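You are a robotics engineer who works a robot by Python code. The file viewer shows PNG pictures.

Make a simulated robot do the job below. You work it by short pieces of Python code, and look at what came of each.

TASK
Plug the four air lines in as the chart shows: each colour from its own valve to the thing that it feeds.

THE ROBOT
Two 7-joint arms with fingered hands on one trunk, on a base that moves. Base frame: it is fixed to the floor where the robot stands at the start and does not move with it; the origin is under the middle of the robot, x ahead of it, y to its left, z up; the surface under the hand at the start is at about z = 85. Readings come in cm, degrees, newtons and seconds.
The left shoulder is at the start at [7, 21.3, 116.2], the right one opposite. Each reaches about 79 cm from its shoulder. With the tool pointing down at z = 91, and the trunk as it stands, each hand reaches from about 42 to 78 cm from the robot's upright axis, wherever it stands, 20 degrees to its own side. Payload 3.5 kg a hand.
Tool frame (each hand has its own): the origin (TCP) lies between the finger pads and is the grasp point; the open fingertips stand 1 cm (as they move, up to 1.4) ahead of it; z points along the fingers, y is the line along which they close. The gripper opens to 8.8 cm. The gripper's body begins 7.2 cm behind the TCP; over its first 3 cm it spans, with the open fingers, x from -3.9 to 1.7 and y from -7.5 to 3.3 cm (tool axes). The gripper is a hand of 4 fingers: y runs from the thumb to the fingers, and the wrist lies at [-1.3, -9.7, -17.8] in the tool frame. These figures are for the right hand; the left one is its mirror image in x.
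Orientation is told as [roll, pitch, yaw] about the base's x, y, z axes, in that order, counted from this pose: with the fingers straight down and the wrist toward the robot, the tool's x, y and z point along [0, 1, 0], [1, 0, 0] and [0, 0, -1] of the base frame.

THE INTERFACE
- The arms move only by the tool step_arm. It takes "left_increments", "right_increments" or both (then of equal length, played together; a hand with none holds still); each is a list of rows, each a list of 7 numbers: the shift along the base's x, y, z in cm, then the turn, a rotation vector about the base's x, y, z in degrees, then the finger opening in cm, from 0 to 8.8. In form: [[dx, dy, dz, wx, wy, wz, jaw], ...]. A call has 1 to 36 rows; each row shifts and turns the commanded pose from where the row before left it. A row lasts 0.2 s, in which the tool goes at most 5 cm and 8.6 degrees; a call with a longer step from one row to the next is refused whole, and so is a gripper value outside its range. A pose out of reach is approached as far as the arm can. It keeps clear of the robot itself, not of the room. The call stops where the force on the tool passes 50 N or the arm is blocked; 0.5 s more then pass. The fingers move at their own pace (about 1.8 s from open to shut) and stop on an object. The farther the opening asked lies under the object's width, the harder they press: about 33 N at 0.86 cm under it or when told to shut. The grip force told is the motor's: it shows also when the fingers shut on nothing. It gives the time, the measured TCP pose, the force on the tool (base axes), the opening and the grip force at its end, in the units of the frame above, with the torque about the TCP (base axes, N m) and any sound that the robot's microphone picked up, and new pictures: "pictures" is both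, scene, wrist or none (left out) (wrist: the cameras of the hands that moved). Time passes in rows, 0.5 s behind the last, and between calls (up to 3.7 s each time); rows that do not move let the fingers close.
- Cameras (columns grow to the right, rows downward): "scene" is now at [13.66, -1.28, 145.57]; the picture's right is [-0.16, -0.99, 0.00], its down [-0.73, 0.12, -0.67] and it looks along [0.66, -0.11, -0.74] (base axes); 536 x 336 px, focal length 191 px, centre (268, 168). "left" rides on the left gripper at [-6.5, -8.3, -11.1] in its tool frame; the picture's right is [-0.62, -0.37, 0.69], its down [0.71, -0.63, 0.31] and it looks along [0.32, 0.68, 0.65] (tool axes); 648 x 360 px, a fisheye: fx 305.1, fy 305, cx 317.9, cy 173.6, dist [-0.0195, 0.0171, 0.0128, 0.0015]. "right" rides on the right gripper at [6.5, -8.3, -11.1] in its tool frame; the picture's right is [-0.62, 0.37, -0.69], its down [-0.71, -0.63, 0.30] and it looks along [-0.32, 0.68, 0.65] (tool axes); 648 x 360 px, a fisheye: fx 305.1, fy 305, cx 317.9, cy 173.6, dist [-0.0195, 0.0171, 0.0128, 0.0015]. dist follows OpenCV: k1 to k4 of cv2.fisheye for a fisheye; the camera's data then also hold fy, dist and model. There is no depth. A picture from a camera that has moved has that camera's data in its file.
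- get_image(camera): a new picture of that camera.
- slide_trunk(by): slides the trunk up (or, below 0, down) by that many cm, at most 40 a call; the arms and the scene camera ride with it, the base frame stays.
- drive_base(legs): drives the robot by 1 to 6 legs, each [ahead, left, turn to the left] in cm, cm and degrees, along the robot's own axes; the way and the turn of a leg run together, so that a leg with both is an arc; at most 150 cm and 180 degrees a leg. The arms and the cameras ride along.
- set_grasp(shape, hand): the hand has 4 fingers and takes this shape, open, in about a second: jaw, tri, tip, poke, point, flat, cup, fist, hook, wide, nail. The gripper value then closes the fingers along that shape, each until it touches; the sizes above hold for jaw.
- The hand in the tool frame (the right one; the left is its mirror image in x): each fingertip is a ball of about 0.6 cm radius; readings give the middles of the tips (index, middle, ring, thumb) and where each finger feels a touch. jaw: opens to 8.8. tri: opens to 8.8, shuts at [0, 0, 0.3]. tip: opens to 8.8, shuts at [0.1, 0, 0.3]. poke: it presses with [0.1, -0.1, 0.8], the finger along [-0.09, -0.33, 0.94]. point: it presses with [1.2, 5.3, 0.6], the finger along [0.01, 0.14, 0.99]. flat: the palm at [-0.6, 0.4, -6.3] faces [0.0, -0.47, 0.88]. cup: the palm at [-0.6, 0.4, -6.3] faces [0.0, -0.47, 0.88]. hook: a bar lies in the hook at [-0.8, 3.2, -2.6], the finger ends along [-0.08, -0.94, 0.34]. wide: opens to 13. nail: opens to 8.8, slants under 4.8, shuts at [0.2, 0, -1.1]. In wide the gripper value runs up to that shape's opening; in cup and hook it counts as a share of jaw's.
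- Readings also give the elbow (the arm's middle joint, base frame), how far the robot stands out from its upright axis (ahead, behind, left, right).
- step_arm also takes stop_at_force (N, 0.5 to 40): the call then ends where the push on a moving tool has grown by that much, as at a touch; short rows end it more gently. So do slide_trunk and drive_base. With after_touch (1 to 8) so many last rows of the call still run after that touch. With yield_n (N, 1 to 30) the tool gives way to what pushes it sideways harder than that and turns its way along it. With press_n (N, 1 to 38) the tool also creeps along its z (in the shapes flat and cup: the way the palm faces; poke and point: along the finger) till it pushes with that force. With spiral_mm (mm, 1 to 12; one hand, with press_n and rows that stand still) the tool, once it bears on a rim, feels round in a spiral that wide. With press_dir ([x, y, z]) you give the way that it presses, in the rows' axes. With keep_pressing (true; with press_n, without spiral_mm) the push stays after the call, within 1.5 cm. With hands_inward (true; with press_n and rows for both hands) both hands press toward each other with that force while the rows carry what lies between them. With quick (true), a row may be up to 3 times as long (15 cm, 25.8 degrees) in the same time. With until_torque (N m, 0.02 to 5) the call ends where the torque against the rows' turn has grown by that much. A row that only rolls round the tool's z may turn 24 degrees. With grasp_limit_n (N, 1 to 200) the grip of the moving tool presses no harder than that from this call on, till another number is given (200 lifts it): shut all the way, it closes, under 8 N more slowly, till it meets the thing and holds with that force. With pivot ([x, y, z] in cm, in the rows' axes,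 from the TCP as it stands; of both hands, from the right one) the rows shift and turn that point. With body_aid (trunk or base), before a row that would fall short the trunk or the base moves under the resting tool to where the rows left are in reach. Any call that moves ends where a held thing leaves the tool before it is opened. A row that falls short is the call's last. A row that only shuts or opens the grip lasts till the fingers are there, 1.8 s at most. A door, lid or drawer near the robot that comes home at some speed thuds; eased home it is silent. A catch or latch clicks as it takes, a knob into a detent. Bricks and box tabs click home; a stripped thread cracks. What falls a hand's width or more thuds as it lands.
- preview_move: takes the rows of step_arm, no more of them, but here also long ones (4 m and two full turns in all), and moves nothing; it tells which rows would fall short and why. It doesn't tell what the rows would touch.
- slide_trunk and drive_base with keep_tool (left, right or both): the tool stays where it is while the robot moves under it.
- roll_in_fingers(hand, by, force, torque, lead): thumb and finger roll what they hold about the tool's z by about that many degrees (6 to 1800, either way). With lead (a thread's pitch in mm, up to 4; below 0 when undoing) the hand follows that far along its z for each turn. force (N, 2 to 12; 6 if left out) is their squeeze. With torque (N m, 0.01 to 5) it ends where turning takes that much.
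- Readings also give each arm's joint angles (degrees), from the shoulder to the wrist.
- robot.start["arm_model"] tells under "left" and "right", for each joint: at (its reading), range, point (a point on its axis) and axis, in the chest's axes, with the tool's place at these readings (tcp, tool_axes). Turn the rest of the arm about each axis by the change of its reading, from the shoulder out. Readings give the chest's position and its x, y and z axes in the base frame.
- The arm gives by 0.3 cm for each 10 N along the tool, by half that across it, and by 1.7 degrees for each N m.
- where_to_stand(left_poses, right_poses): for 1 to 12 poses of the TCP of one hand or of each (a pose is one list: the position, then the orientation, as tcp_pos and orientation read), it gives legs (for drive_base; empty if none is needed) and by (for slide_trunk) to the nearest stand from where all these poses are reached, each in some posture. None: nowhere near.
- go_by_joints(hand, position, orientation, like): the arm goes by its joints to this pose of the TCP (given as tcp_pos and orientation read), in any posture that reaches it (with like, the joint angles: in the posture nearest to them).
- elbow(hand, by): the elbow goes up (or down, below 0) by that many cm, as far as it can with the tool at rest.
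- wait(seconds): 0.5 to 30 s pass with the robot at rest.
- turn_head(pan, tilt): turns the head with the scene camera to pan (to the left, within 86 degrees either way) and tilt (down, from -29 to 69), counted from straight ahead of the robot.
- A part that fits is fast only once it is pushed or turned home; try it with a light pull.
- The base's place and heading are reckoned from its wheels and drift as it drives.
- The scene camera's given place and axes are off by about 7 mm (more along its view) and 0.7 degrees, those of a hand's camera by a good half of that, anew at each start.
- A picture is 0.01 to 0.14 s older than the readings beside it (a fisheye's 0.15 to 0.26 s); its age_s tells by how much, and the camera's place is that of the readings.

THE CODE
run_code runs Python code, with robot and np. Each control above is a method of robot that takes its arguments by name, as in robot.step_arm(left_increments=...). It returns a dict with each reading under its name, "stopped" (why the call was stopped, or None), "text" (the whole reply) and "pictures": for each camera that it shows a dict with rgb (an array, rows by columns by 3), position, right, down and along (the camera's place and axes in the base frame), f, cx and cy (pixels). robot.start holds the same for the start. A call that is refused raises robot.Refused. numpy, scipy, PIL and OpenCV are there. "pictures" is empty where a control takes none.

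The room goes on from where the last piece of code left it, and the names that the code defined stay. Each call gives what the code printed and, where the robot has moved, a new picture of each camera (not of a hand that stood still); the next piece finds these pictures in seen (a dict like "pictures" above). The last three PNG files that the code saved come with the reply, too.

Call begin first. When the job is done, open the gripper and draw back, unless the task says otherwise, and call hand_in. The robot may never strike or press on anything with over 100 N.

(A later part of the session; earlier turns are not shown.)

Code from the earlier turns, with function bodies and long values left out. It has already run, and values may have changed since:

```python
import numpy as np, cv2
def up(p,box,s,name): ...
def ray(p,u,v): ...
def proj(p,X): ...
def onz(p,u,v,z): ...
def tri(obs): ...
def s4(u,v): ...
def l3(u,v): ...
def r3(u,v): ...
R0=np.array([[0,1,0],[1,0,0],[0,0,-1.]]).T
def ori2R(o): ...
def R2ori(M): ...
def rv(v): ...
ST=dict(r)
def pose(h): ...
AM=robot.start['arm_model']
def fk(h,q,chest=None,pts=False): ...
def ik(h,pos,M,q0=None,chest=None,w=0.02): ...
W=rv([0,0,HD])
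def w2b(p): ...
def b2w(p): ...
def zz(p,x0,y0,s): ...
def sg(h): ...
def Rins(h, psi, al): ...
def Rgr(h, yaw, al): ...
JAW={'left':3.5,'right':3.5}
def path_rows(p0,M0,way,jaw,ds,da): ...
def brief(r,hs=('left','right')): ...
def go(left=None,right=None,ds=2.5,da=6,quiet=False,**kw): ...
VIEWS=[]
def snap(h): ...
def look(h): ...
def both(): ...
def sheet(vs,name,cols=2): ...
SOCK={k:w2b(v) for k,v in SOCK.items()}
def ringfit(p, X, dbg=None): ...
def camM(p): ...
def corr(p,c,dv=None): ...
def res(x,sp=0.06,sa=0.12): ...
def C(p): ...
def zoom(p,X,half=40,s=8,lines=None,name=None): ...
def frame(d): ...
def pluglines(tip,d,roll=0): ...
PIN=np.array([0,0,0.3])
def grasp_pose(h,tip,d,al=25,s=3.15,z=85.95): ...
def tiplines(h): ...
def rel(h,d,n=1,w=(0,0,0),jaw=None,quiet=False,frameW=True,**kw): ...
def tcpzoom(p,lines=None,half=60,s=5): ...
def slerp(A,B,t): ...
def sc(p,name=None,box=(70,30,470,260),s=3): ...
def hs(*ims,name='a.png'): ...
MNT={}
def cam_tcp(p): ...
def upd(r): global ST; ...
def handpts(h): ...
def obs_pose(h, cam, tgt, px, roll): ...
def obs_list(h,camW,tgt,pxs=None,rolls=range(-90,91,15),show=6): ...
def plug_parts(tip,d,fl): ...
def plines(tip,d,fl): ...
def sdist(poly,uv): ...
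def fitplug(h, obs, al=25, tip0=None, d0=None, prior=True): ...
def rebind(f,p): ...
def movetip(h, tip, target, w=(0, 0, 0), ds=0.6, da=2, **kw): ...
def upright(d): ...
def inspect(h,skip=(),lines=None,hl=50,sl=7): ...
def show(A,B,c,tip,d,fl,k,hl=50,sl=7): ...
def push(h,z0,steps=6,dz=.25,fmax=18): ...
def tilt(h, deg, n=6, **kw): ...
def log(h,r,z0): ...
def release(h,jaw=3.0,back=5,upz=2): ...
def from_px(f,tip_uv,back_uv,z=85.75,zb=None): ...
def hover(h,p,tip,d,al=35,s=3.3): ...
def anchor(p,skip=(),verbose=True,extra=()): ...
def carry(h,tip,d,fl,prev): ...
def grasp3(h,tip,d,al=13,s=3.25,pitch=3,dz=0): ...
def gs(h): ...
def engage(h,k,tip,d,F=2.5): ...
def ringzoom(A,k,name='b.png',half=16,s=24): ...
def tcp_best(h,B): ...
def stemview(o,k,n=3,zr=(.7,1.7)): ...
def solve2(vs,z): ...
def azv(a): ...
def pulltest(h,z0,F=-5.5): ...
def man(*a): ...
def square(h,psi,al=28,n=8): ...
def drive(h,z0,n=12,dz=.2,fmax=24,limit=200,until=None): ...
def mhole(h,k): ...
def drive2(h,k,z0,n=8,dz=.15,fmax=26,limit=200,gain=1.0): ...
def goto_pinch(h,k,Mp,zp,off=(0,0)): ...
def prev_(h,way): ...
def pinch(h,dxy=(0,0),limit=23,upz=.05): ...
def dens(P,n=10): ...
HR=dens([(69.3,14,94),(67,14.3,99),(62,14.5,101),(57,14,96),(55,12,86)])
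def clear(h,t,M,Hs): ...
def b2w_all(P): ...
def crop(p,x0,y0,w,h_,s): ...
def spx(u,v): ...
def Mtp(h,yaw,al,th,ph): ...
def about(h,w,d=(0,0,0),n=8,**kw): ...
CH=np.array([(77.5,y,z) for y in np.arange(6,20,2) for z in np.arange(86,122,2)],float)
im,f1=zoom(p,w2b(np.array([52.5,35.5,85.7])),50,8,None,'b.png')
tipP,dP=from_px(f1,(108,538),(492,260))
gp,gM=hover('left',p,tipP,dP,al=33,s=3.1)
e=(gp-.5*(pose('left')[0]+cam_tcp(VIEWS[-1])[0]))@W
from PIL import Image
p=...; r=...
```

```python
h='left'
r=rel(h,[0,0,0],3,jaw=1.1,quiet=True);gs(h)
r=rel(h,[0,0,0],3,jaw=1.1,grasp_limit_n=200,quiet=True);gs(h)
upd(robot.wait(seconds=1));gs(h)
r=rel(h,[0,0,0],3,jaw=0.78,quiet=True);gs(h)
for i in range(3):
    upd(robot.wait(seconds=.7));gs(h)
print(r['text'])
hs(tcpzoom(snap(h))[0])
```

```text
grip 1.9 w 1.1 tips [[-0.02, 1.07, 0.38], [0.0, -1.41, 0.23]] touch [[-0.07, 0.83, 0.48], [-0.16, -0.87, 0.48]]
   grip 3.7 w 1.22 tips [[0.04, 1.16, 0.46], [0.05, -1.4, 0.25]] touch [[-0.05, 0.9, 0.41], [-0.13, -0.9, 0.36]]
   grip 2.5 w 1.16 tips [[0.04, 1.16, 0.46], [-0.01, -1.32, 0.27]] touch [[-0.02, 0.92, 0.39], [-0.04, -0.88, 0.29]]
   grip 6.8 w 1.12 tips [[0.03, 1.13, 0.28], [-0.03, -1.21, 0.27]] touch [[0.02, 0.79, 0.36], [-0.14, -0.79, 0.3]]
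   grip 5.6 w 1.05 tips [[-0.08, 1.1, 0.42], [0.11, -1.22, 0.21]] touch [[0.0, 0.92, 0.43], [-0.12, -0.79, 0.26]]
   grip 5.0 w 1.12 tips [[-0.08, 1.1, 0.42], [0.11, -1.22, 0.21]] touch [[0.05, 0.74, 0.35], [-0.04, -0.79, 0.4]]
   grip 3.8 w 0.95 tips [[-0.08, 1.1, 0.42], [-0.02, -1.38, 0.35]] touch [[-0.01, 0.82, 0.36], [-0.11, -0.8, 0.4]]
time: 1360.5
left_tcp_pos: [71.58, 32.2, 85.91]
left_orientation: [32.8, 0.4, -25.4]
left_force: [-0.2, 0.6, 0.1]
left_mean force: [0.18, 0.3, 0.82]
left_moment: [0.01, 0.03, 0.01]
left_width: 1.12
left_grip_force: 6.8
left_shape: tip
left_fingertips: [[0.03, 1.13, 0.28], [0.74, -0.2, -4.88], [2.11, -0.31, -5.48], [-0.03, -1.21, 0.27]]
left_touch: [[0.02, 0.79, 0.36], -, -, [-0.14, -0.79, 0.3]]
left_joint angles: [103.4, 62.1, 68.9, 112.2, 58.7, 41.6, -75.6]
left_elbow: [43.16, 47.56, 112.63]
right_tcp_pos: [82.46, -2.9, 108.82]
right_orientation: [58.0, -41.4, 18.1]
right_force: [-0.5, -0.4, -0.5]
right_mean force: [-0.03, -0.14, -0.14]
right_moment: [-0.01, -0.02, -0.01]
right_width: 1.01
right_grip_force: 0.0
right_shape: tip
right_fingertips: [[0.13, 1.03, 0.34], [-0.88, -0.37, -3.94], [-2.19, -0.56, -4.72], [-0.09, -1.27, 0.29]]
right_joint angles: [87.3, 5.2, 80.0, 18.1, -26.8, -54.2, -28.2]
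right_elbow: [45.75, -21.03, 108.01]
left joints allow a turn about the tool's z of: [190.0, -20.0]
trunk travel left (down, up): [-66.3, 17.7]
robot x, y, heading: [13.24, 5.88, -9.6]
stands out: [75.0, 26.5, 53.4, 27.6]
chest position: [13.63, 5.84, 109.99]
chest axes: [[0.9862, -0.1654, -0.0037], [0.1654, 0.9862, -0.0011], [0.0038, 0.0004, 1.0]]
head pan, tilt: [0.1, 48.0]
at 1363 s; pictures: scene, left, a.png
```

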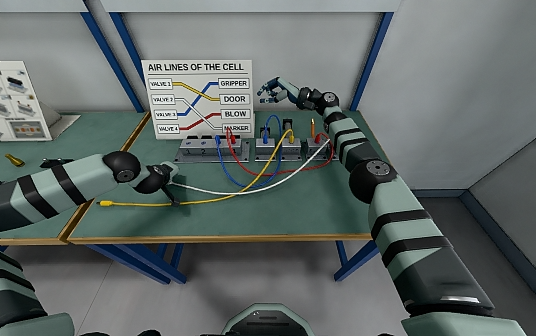

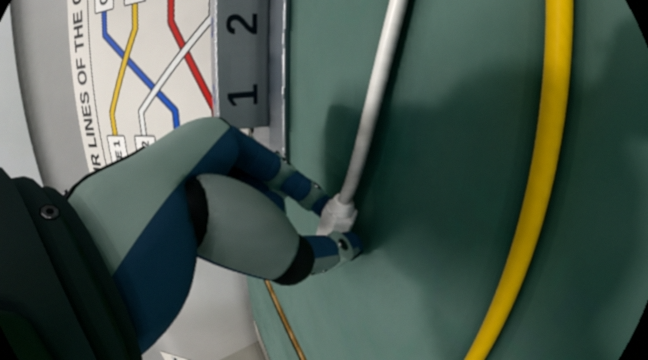

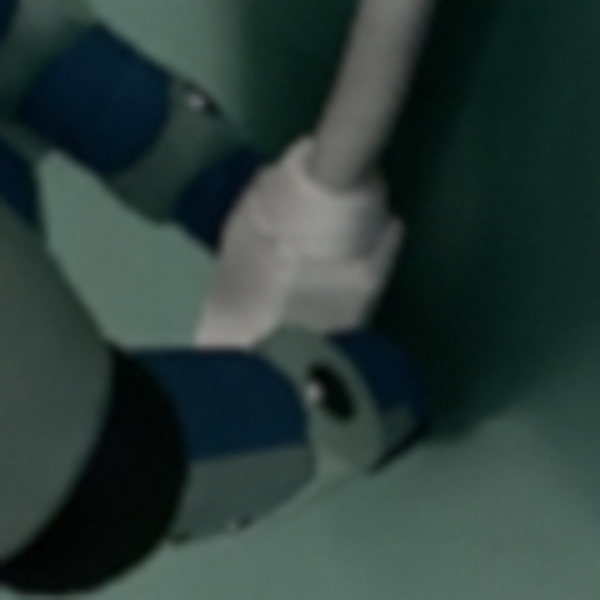

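```python
def reclose(h,dz,limit=22,n=4,op=2.4,**kw):
    rel(h,[0,0,0],2,jaw=op,quiet=True,grasp_limit_n=limit)
    if dz: rel(h,[0,0,dz],3,quiet=True,stop_at_force=4)
    print('dz',dz,'z',ST[h+'_tcp_pos'][2],'F',ST[h+'_force'])
    rel(h,[0,0,0],n,jaw=0.0,quiet=True,grasp_limit_n=limit,**kw);gs(h)
    upd(robot.wait(seconds=1));gs(h);print('   F',ST[h+'_force'],ST[h+'_tcp_pos'][2])
reclose(h,0)
i1=tcpzoom(snap(h))[0]
reclose(h,-.15)
i2=tcpzoom(snap(h))[0]
hs(i1,i2)
```

```text
dz 0 z 85.89 F [0.6, 0.3, 0.1]
   grip 13.2 w 1.06 tips [[-0.27, 0.29, 0.18], [-0.12, -0.51, 0.01]] touch [[-0.2, 0.89, -1.71], [0.58, 0.41, -2.32]]
   grip 9.8 w 0.6 tips [[-0.21, 0.37, 0.1], [0.03, -0.53, 0.1]] touch [[-0.15, 0.99, -1.89], [-0.06, -0.77, -1.81]]
   F [0.1, -0.5, 0.4] 85.89
dz -0.15 z 85.87 F [-0.3, -0.5, 0.8]
   grip 15.0 w 0.99 tips [[-0.18, 0.27, -0.08], [0.04, -0.32, -0.06]] touch [[-0.11, 0.99, -1.59], [0.52, 0.69, -2.21], [0.0, -0.67, -1.74]]
   grip 16.7 w 0.67 tips [[-0.17, 0.26, 0.05], [0.04, -0.32, -0.06]] touch [[-0.13, 1.04, -1.63], [0.01, -0.67, -1.67]]
   F [-1.6, 0.5, 1.9] 85.96
at 1372 s; pictures: scene, left, a.png
```

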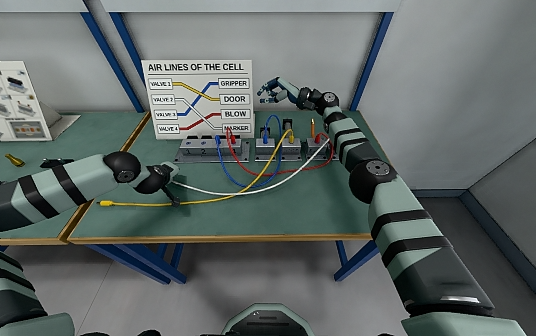

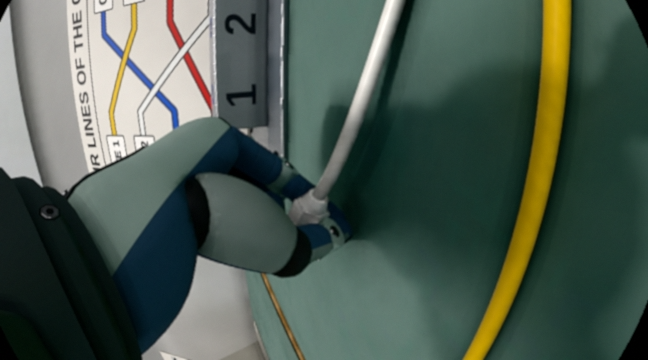

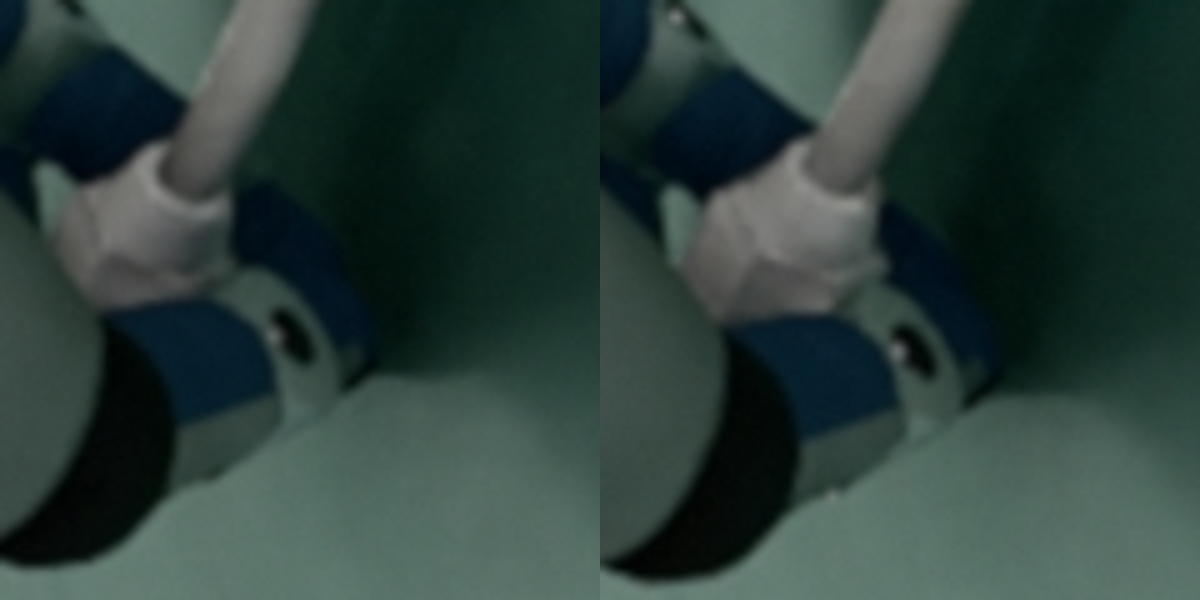

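```python
rel(h,[0,0,.1],1,quiet=True,grasp_limit_n=8)
for j in (0.8,1.2,1.6,2.0,2.6):
    r=rel(h,[0,0,0],2,jaw=j,quiet=True);gs(h)
JAW[h]=3.0
rel(h,[0,0,0],2,quiet=True)
r=rel(h,[0,0,3],5,stop_at_force=4)
p=look(h);hs(tcpzoom(p,half=70)[0])
```

```text
grip 0.1 w 0.8 tips [[-0.18, 0.4, 0.15], [0.0, -0.52, -0.04]] touch [[-0.4, 0.41, 0.76]]
   grip 0.0 w 1.13 tips [[-0.22, 0.73, 0.15], [0.06, -0.82, 0.07]] touch [[-0.37, 0.77, 0.44]]
   grip 0.1 w 1.41 tips [[-0.18, 0.95, 0.22], [0.14, -1.0, 0.07]] touch [[-0.42, 1.1, 0.78]]
   grip 0.1 w 2.09 tips [[-0.11, 1.8, 0.44], [0.04, -1.57, 0.16]] touch [[-0.26, 2.05, 1.09]]
   grip 0.0 w 2.59 tips [[0.02, 1.89, 0.35], [-0.04, -1.99, 0.32]] touch [[-0.15, 2.07, 0.93]]
  left W [53.37 35.6  88.94] ori [32.8, 0.4, -25.5] F [-0.6, -0.6, -0.1] M [-0.01, 0.01, 0.0] w 3.02 g 0.1
at 1380 s; pictures: scene, left, a.png
```

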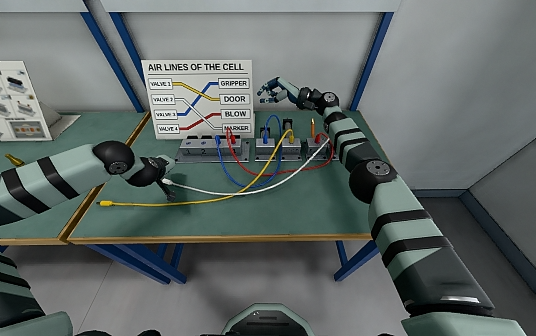

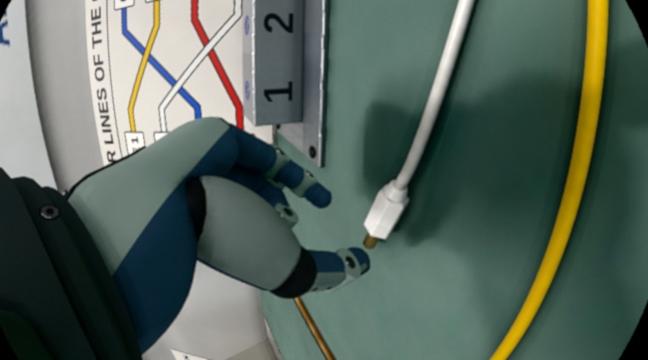

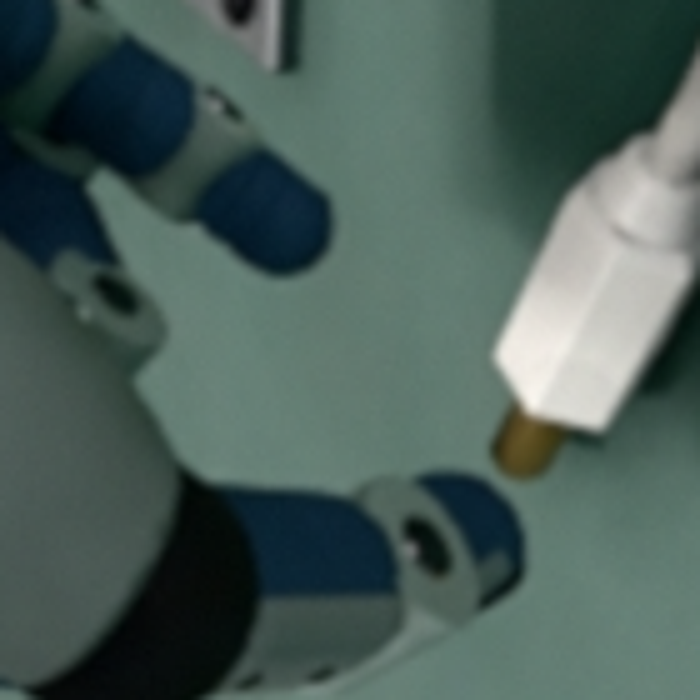

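```python
def Rhold(yaw,slope,rho):
    return W@rv([0,0,yaw])@rv([-slope,0,0])@rv([0,-rho,0])@R0
def campose(h,t,M):
    o,Rm=MNT[h]; Mc=M@Rm
    return dict(position=t+M@o,right=Mc[:,0],down=Mc[:,1],along=Mc[:,2],**{k:VIEWS[0][k] for k in('f','fy','cx','cy','dist','model')})
def hull(h,t,M):
    P=b2w_all(t+handpts(h)@M.T)
    return np.vstack([P]+[(P[i]+P[j])/2 for i in range(len(P)) for j in range(i) if np.linalg.norm(P[i]-P[j])<9])
ML=Rins('left',70,25); tL=SOCK['v2']+[0,0,3.9]-ML@PIN
qL,eL=ik('left',tL,ML);print('left',qL.round(),eL)
PL=hull('left',tL,ML)
VEE=np.array([0,0,-.9])
Hh=w2b([68.8,22.3,106])
rg=np.array(AM['right']['range']);print(rg.tolist())
for yaw in (25,40,55):
  for slope in (25,40):
    for rho in (20,40,60):
        M=Rhold(yaw,slope,rho); t=Hh-M@VEE
        best=None
        for q0 in (None,rg.mean(1)):
            q,e=ik('right',t,M,q0=q0)
            if best is None or e<best[1]-.02: best=(q,e)
        q,e=best
        c=campose('right',t,M); v=(SOCK['v2']-c['position'])@W
        print(yaw,slope,rho,'cam',b2w(c['position']).round(),'az',round(np.degrees(np.arctan2(v[1],v[0]))),'el',round(np.degrees(np.arcsin(-v[2]/np.linalg.norm(v)))),'px',proj(c,SOCK['v2']).round(),'clr',clear('right',t,M,[PL,HR,CH]),'e',round(e,2),q.round())
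```

```text
left [100.  52.  53.  73.  -9. -12.  -5.] 2.463784983661954e-05
[[-66.0, 170.0], [-23.0, 147.0], [-147.0, 147.0], [2.0, 144.0], [-84.0, 84.0], [-115.0, 115.0], [-172.0, 172.0]]
25 25 20 cam [ 55.  26. 109.] az 0 el 54 px [ 96. 199.] clr [4.8, 7.8, 6.8] e 4.95 [  89.  -23.  124.   36.   27.   55. -129.]
25 25 40 cam [ 54.  23. 106.] az 9 el 46 px [ 55. 237.] clr [5.6, 7.0, 7.9] e 0.37 [  90.  -23.  105.   34.   13.   40. -122.]
25 25 60 cam [ 55.  21. 101.] az 16 el 38 px [  9. 276.] clr [7.6, 4.1, 8.5] e 0.0 [  93.  -15.   73.   46.   -9.   35. -103.]
25 40 20 cam [ 55.  26. 107.] az -2 el 50 px [ 80. 145.] clr [3.3, 7.8, 8.1] e 5.73 [  88.  -23.  117.   40.   20.   61. -141.]
25 40 40 cam [ 54.  23. 104.] az 10 el 43 px [ 40. 171.] clr [6.0, 7.1, 8.4] e 0.98 [  89.  -23.  102.   37.   10.   44. -135.]
25 40 60 cam [ 55.  20. 100.] az 22 el 35 px [ -4. 191.] clr [6.2, 4.4, 8.4] e 0.0 [  95.  -16.   70.   46.   -7.   34. -113.]
40 25 20 cam [ 54.  22. 109.] az 15 el 52 px [105. 199.] clr [7.5, 7.6, 7.3] e 3.25 [  91.  -23.  127.   30.   32.   40. -136.]
40 25 40 cam [ 54.  19. 106.] az 23 el 44 px [ 64. 239.] clr [8.9, 6.1, 8.0] e 0.0 [ 99. -17.  82.  38.  17.  16. -97.]
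40 25 60 cam [ 56.  18. 101.] az 30 el 36 px [ 20. 280.] clr [8.7, 3.0, 8.7] e 0.0 [  92.  -11.   72.   45.  -15.   15. -102.]
40 40 20 cam [ 54.  22. 107.] az 13 el 48 px [ 88. 148.] clr [6.6, 7.6, 8.5] e 3.23 [  90.  -23.  119.   35.   26.   46. -145.]
40 40 40 cam [ 55.  19. 104.] az 24 el 41 px [ 49. 176.] clr [7.1, 5.8, 8.5] e 0.01 [  99.  -18.   80.   39.   16.   21. -110.]
40 40 60 cam [ 56.  17. 100.] az 35 el 34 px [  5. 200.] clr [7.2, 2.5, 8.3] e 0.0 [  94.  -11.   67.   45.  -15.   15. -111.]
55 25 20 cam [ 55.  18. 109.] az 28 el 51 px [113. 202.] clr [8.9, 7.6, 8.0] e 2.55 [110. -23.  60.  29.  24. -13. -78.]
55 25 40 cam [ 56.  16. 106.] az 36 el 43 px [ 73. 244.] clr [8.9, 5.5, 8.2] e 0.01 [100. -15.  71.  33.   7.  -6. -93.]
55 25 60 cam [ 57.  15. 101.] az 43 el 35 px [ 30. 287.] clr [9.0, 2.2, 8.5] e 0.01 [  87.  -13.   81.   29.  -15.  -14. -107.]
55 40 20 cam [ 55.  18. 107.] az 26 el 47 px [ 96. 153.] clr [7.5, 7.7, 8.6] e 1.72 [  93.  -23.  121.   27.   31.   29. -152.]
55 40 40 cam [ 56.  15. 104.] az 38 el 40 px [ 56. 183.] clr [7.5, 4.8, 8.5] e 0.0 [ 101.  -14.   71.   39.    6.    2. -107.]
55 40 60 cam [ 58.  14. 100.] az 48 el 33 px [ 12. 211.] clr [7.7, 1.5, 7.9] e 0.01 [  89.  -13.   75.   30.  -17.  -14. -117.]
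at 1380 s; pictures: none, as the robot has not moved
```

```python
h='left'
r=go(left=(w2b([53.3,34,96]),Rgr(h,-16,10)),ds=1.5,stop_at_force=4)
p=anchor(look(h))
im,f1=zoom(p,w2b([53.3,35.8,85.7]),50,8,None,'b.png')
```

```text
left W [53.18 34.03 95.99] ori [10.0, 0.0, -25.7] F [0.0, 0.0, 1.0] M [0.0, 0.0, 0.0] w 3.02 g 0.0
anchor left [('v1', [0.2, -0.5], 0.48), ('v2', [0.1, -0.6], 0.5)] corr [ 0.    0.04 -0.    0.02  0.    0.02]
at 1384 s; pictures: scene, left, b.png
```

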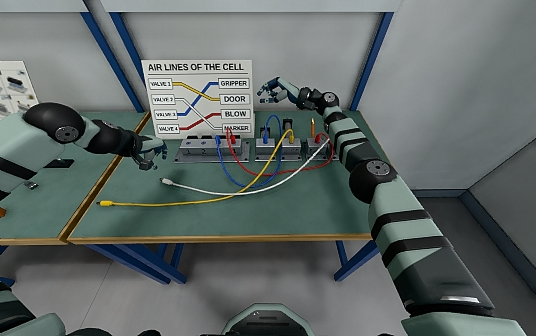

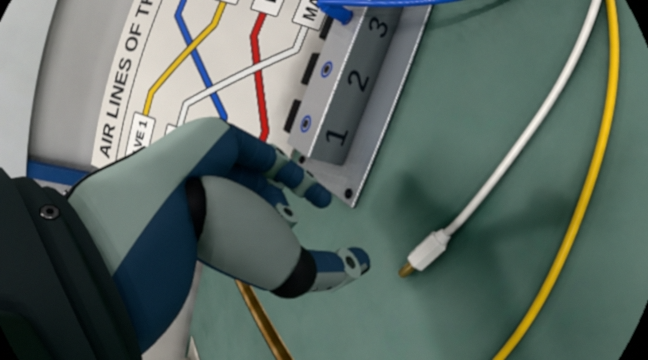

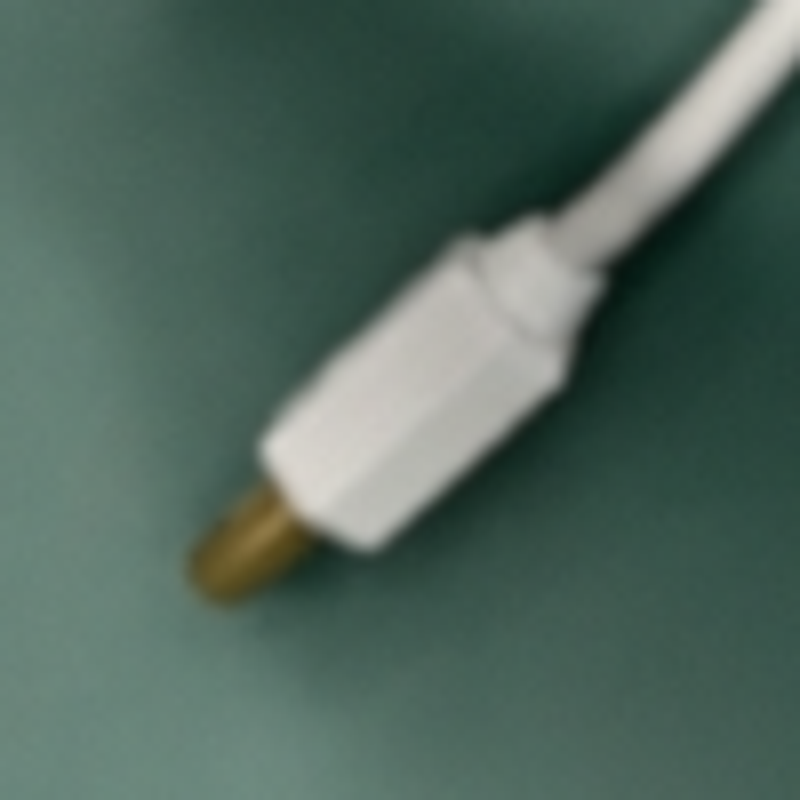

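```python
tipP,dP=from_px(f1,(207,585),(572,252))
JAW[h]=3.0
gp,gM=hover(h,p,tipP,dP,al=33,s=3.15)
e=(gp-.5*(pose(h)[0]+cam_tcp(VIEWS[-1])[0]))@W;print(e)
```

```text
tip [54.14 38.39 85.75] dir [0.32 0.95 0.  ] len 5.2
grasp [53.07 35.26 85.97] -18.9
  left W [53.06 35.33 88.44] ori [33.2, 0.0, -28.3] F [-0.4, -1.0, -0.3] M [0.02, 0.0, 0.01] w 3.02 g 0.0
[108.2, 64.0, 68.6, 114.7, 60.1, 38.6, -77.5]
[ 0.08 -0.07 -2.43]
at 1388 s; pictures: scene, left, a.png
```

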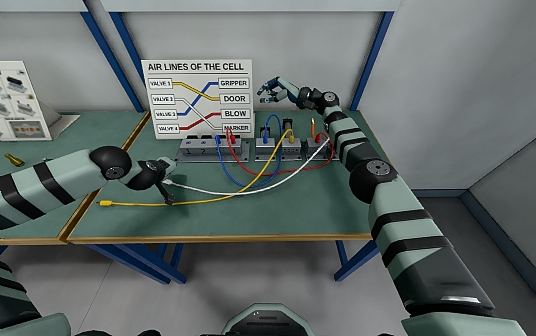

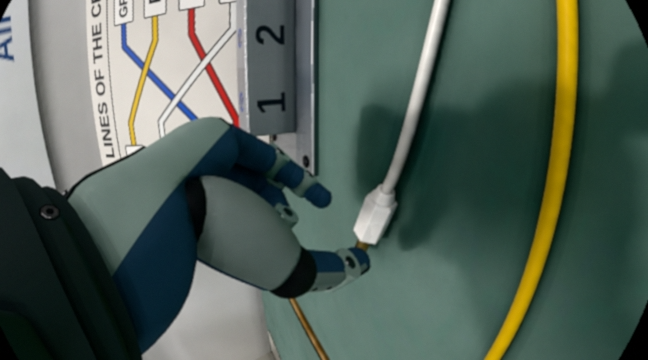

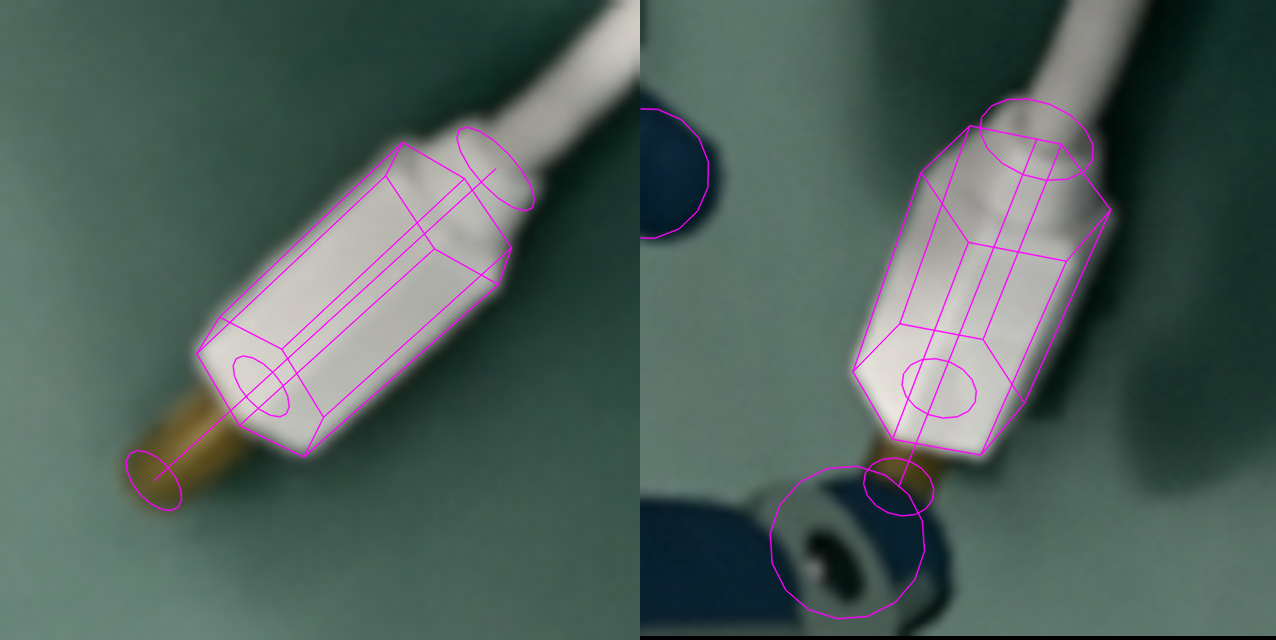

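```python
r=pinch(h,(e[0]+.06,e[1]-.05))
```

```text
left W [53.23 35.08 86.  ] ori [33.2, 0.1, -28.3] F [0.0, 0.2, 1.4] M [-0.01, -0.03, 0.0] w 3.02 g 0.2
  STOPPED stopped in row 8 (left hand): the force on the tool changed by as much as was asked; the commanded pose now lies on the row's line, as far along as the tool got
   left_touch [[-0.23, 2.37, 1.05], None, None, [-0.29, -2.49, 0.96]]
   grip 3.6 w 1.05 tips [[-0.08, 1.0, 0.4], [-0.06, -1.64, 0.27]] touch [[0.07, 0.79, 0.43], [-0.1, -1.0, 0.3]]
   grip 7.5 w 1.15 tips [[-0.09, 1.1, 0.45], [-0.02, -1.41, 0.25]] touch [[-0.03, 0.95, 0.43], [0.02, -0.92, 0.34]]
   grip 7.0 w 1.15 tips [[-0.09, 1.1, 0.45], [-0.02, -1.41, 0.25]] touch [[-0.09, 0.61, 0.24], [-0.02, -0.9, 0.29]]
   grip 10.0 w 1.04 tips [[-0.14, 0.99, 0.36], [-0.1, -1.33, 0.15]] touch [[-0.04, 0.72, 0.28], [-0.12, -0.89, 0.25]]
   grip 9.7 w 1.03 tips [[-0.14, 0.99, 0.36], [-0.1, -1.33, 0.15]] touch [[0.03, 0.65, 0.26], [-0.06, -0.85, 0.36]]
at 1397 s; pictures: scene, left, a.png
```

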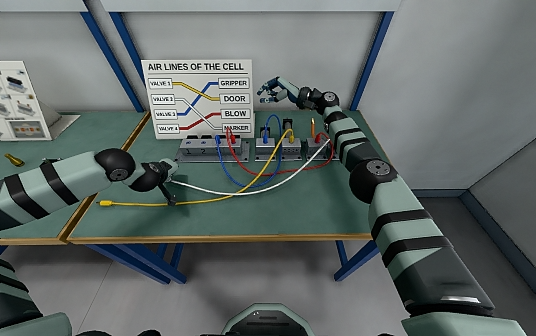

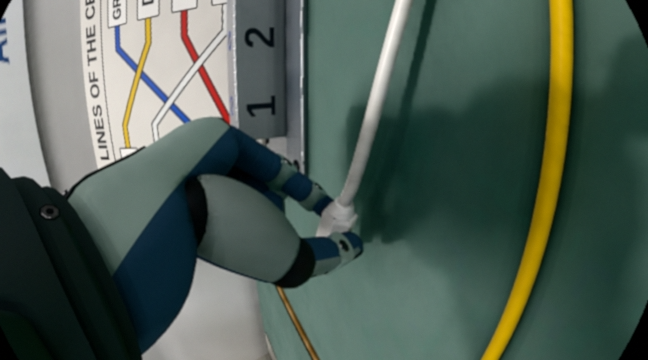

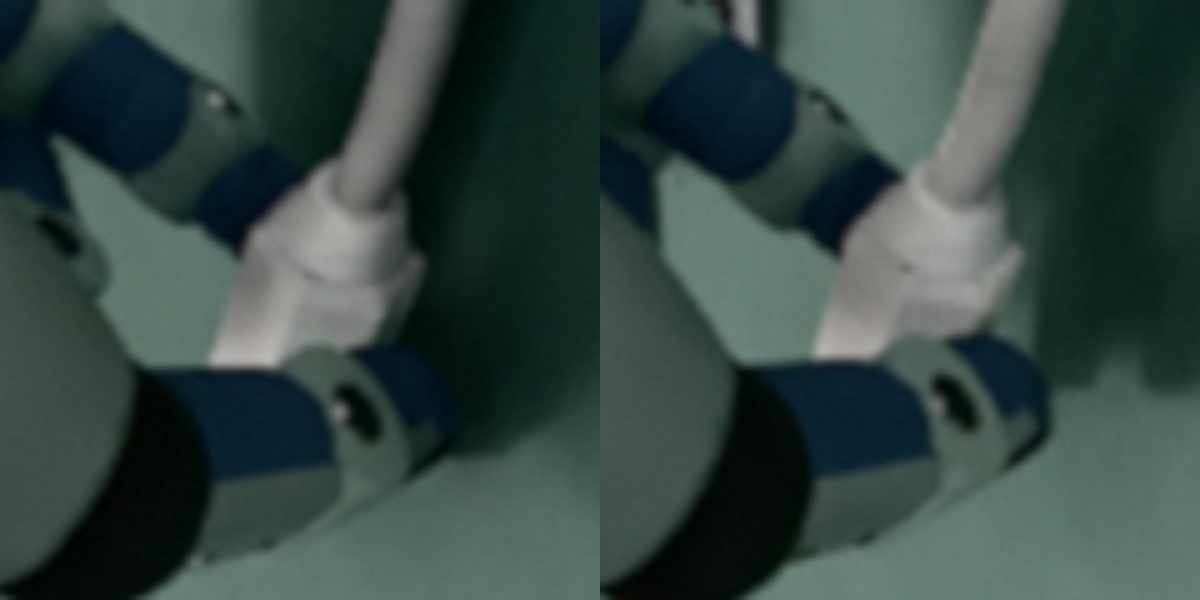

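```python
def model(h,al,s=3.2,roll=0,pin=None):
    t,M=pose(h); a=np.radians(al); d=M@np.array([-sg(h)*np.cos(a),0,np.sin(a)])
    f=ST[h+'_fingertips']
    if pin is None: pin=(np.array(f[0])+np.array(f[3]))/2
    return t+M@pin+d*s,d,rv(d*roll)@M[:,1]
p=look(h)
hs(*[tcpzoom(p,plines(*model(h,33,3.2,ro)),half=45,s=6)[0] for ro in (0,30)],tcpzoom(p,None,half=45,s=6)[0])
gs(h)
```

```text
grip 9.9 w 1.03 tips [[-0.14, 0.99, 0.36], [-0.1, -1.33, 0.15]] touch [[-0.05, 0.64, 0.33], [-0.07, -0.84, 0.37]]
at 1398 s; pictures: scene, a.png
```

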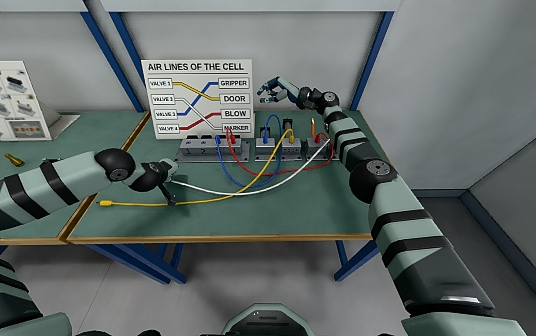

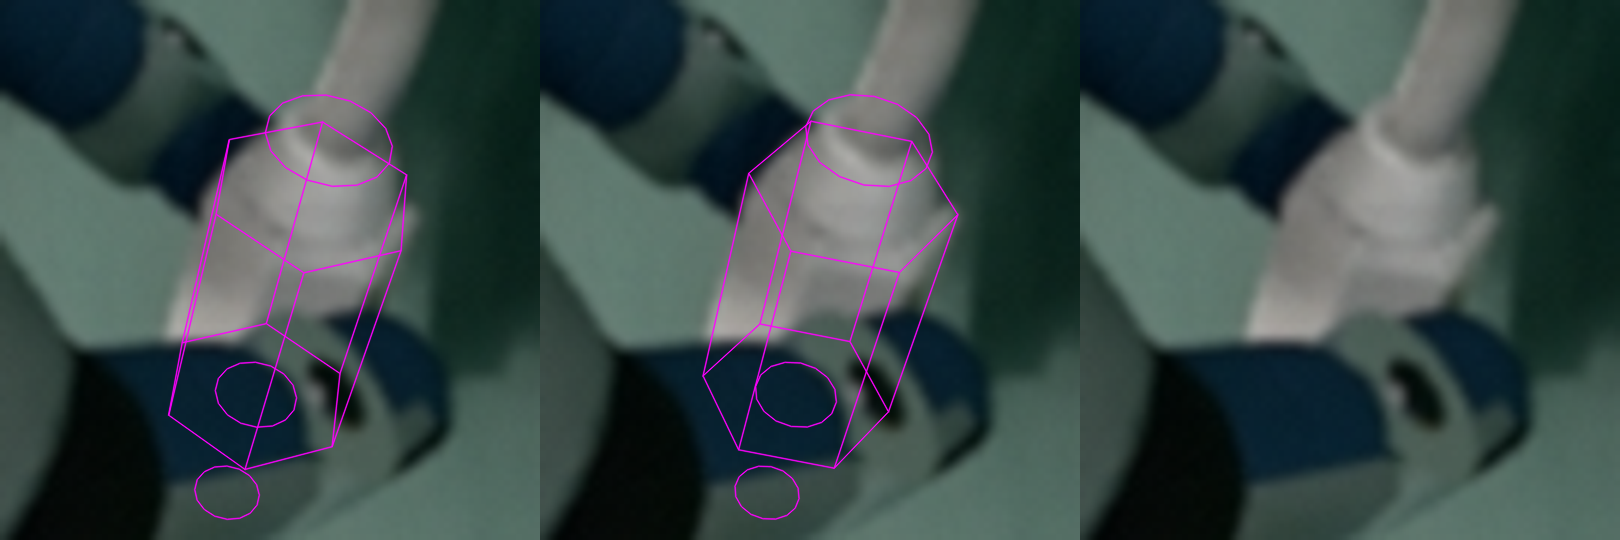

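```python
for lim in (27,32):
    r=rel(h,[0,0,0],2,quiet=True,grasp_limit_n=lim);gs(h)
r=rel(h,[0,0,0],2,quiet=True,grasp_limit_n=24);gs(h)
p=look(h);gs(h)
hs(*[tcpzoom(p,plines(*model(h,33,3.2,ro)),half=45,s=6)[0] for ro in (0,30)],tcpzoom(p,None,half=45,s=6)[0])
```

```text
grip 12.8 w 1.0 tips [[-0.17, 1.09, 0.46], [-0.1, -1.33, 0.15]] touch [[-0.19, 0.76, 0.31], [-0.09, -0.94, 0.3]]
   grip 14.1 w 0.99 tips [[-0.29, 1.04, 0.36], [-0.1, -1.33, 0.15]] touch [[-0.19, 0.65, 0.32], [-0.06, -0.92, 0.26]]
   grip 11.0 w 0.88 tips [[-0.61, 0.09, 0.12], [-0.21, -0.56, -0.06]] touch []
   grip 8.0 w 0.0 tips [[-0.1, 0.52, 0.41], [-0.02, -0.63, 0.22]] touch [[-0.07, 0.72, -1.18], [0.53, 0.14, -2.13], [0.14, -0.82, -1.43]]
at 1400 s; pictures: scene, left, a.png
```

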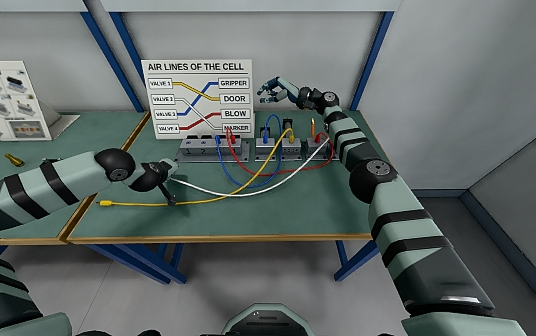

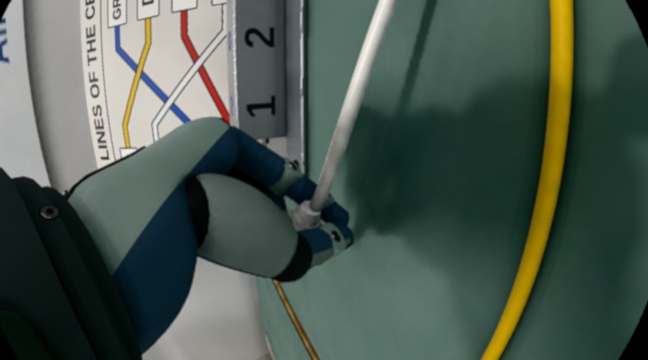

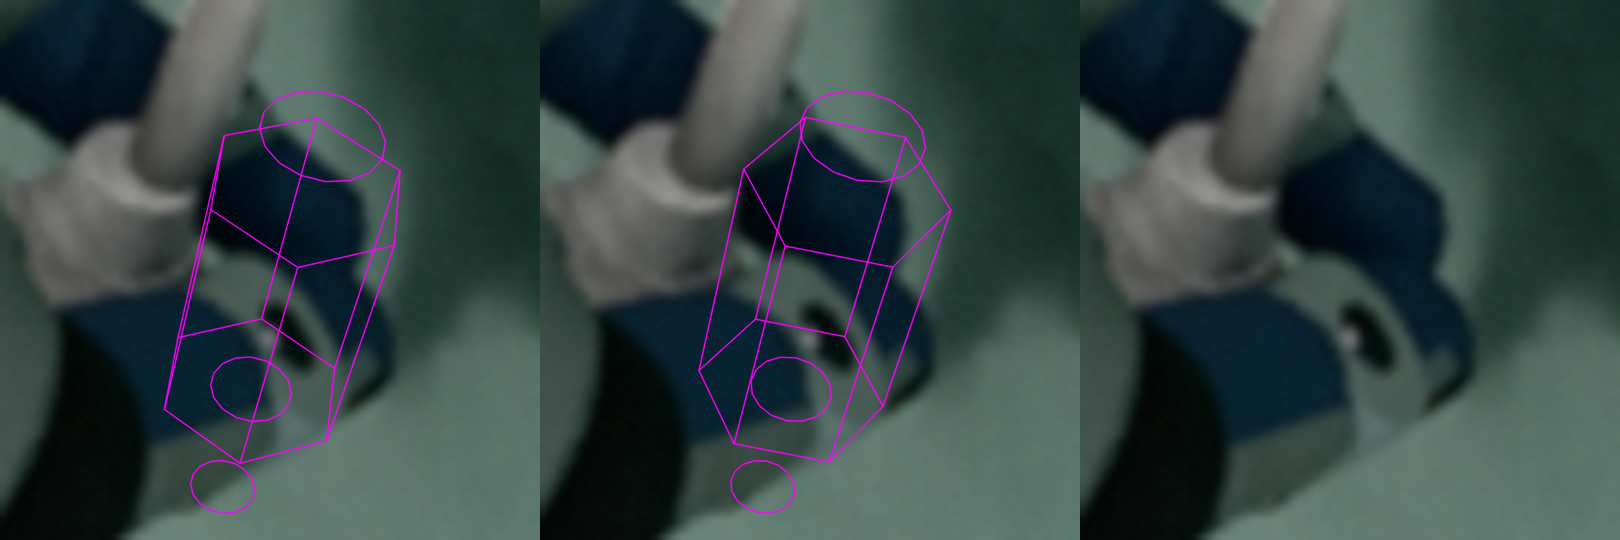

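```python
rel(h,[0,0,-1.5],8,stop_at_force=2.5,grasp_limit_n=8)
for j in (0.8,1.2,1.6,2.0,2.6):
    r=rel(h,[0,0,0],2,jaw=j,quiet=True)
JAW[h]=3.0
rel(h,[0,0,0],2,quiet=True);gs(h)
r=rel(h,[0,0,3],5,stop_at_force=4)
r=go(left=(w2b([53.3,34,95]),Rgr(h,-16,10)),ds=1.5,stop_at_force=4)
p=anchor(look(h))
im,f1=zoom(p,w2b([53.3,35.8,85.7]),50,8,None,'b.png')
```

```text
left W [53.17 35.12 86.18] ori [33.2, 0.1, -28.3] F [-0.5, -0.3, 0.8] M [-0.02, 0.01, -0.01] w 0.02 g 3.6
   grip 0.0 w 2.79 tips [[0.03, 2.05, 0.39], [-0.04, -2.15, 0.37]] touch []
  left W [53.13 35.15 89.14] ori [33.1, 0.0, -28.3] F [-0.3, -0.7, -0.3] M [-0.02, -0.01, 0.0] w 2.79 g 0.1
  left W [53.42 33.88 94.88] ori [9.7, 0.0, -25.6] F [0.0, -0.6, 0.4] M [0.0, 0.01, 0.02] w 2.79 g 0.2
anchor left [('v1', [-0.1, -0.9], 0.48), ('v2', [-0.1, -0.6], 0.48)] corr [-0.02  0.06 -0.01  0.01  0.02  0.04]
at 1412 s; pictures: scene, left, b.png
```

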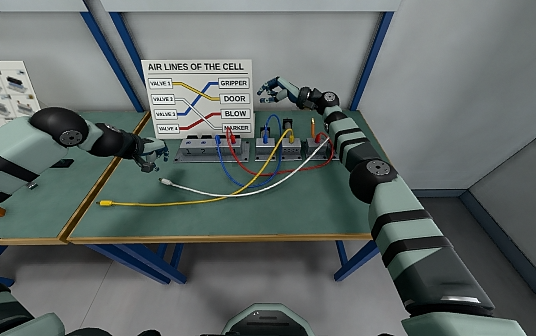

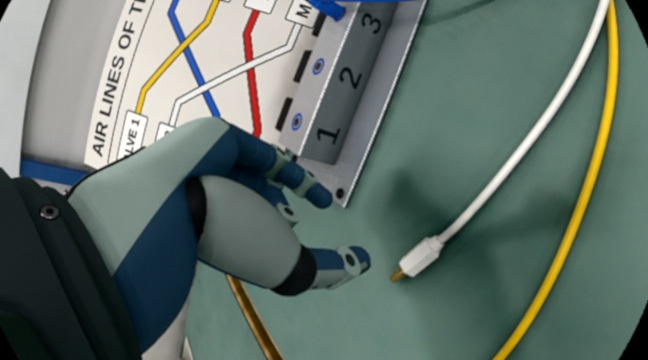

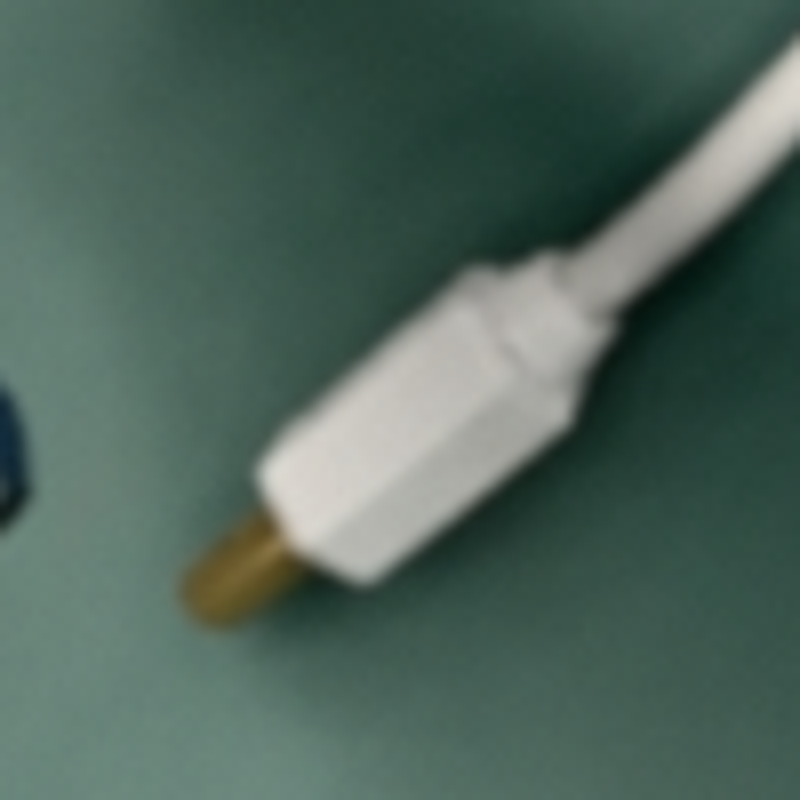

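```python
tipP,dP=from_px(f1,(203,608),(588,287))
JAW[h]=2.7
gp,gM=hover(h,p,tipP,dP,al=33,s=3.2)
about(h,(dP@W)*5,n=3)
p=look(h);t,M=pose(h)
c=gp+gM@PIN
e=(c-.5*(t+cam_tcp(p)[0])-M@PIN)@W;print(e)
```

```text
tip [54.08 38.59 85.75] dir [0.36 0.93 0.  ] len 5.17
grasp [52.88 35.45 85.97] -21.0
  left W [52.99 35.51 88.38] ori [33.2, -0.1, -30.6] F [-0.8, 0.5, 0.5] M [0.05, -0.01, -0.01] w 2.66 g 0.1
[110.9, 65.9, 65.7, 115.7, 56.6, 37.1, -81.5]
  left W [52.91 35.45 88.56] ori [33.2, 4.7, -30.6] F [0.9, 0.9, 0.2] M [0.0, 0.02, -0.01] w 2.66 g 0.1
[ 0.01 -0.04 -2.52]
at 1418 s; pictures: scene, left, a.png
```

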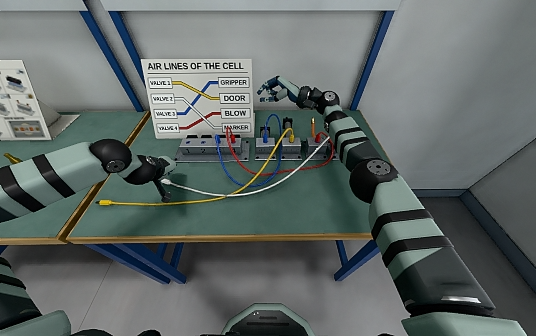

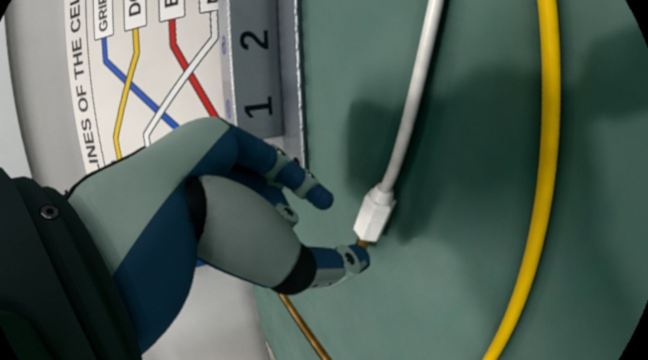

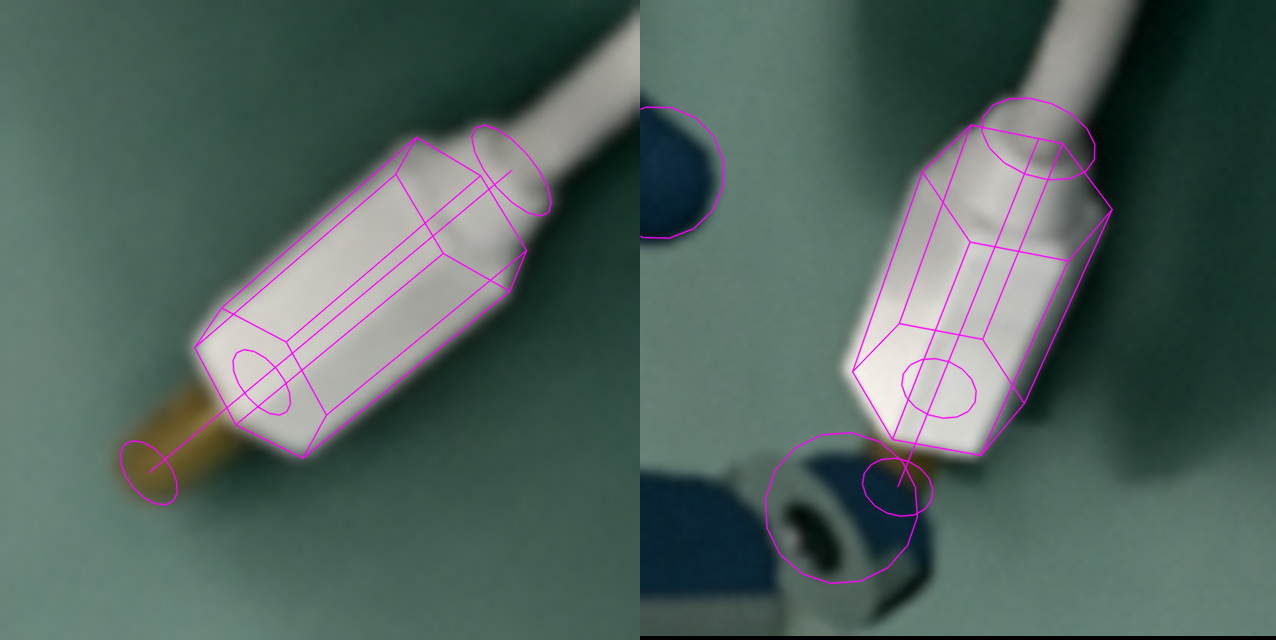

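```python
r=rel(h,[e[0]+.08,e[1],-1.8],4,stop_at_force=4,quiet=True)
r=rel(h,[0,0,-1.1],11,stop_at_force=2.5)
if r[h+'_tcp_pos'][2]<86.45:
    for lim in (9,15,21):
        r=rel(h,[0,0,0],4,jaw=0.0,grasp_limit_n=lim,quiet=True);gs(h)
    p=look(h);gs(h);print(ST[h+'_force'],ST[h+'_tcp_pos'])
    hs(*[tcpzoom(p,plines(*model(h,33,3.2,ro)),half=45,s=6)[0] for ro in (0,30)],tcpzoom(p,None,half=45,s=6)[0])
```

```text
left W [52.94 35.49 86.2 ] ori [33.2, 4.7, -30.6] F [0.1, 0.0, -0.1] M [-0.01, 0.02, -0.03] w 2.61 g 0.0
  STOPPED stopped in row 8 (left hand): the force on the tool changed by as much as was asked; the commanded pose now lies on the row's line, as far along as the tool got
   grip 4.3 w 1.41 tips [[0.0, 1.18, 0.34], [0.03, -1.28, 0.17]] touch [[0.04, 0.77, 0.21], [-0.08, -0.91, 0.41]]
   grip 6.8 w 1.37 tips [[0.06, 1.18, 0.37], [0.02, -1.22, 0.26]] touch [[-0.04, 0.77, 0.18], [-0.1, -0.78, 0.34]]
   grip 9.2 w 1.31 tips [[0.06, 1.18, 0.37], [0.02, -1.22, 0.26]] touch [[-0.02, 0.83, 0.21], [-0.04, -0.81, 0.32]]
   grip 9.7 w 1.31 tips [[0.06, 1.18, 0.37], [0.02, -1.22, 0.26]] touch [[-0.02, 0.78, 0.25], [-0.09, -0.77, 0.28]]
[-0.5, 0.1, -0.6] [71.33, 32.16, 86.21]
at 1425 s; pictures: scene, left, a.png
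```

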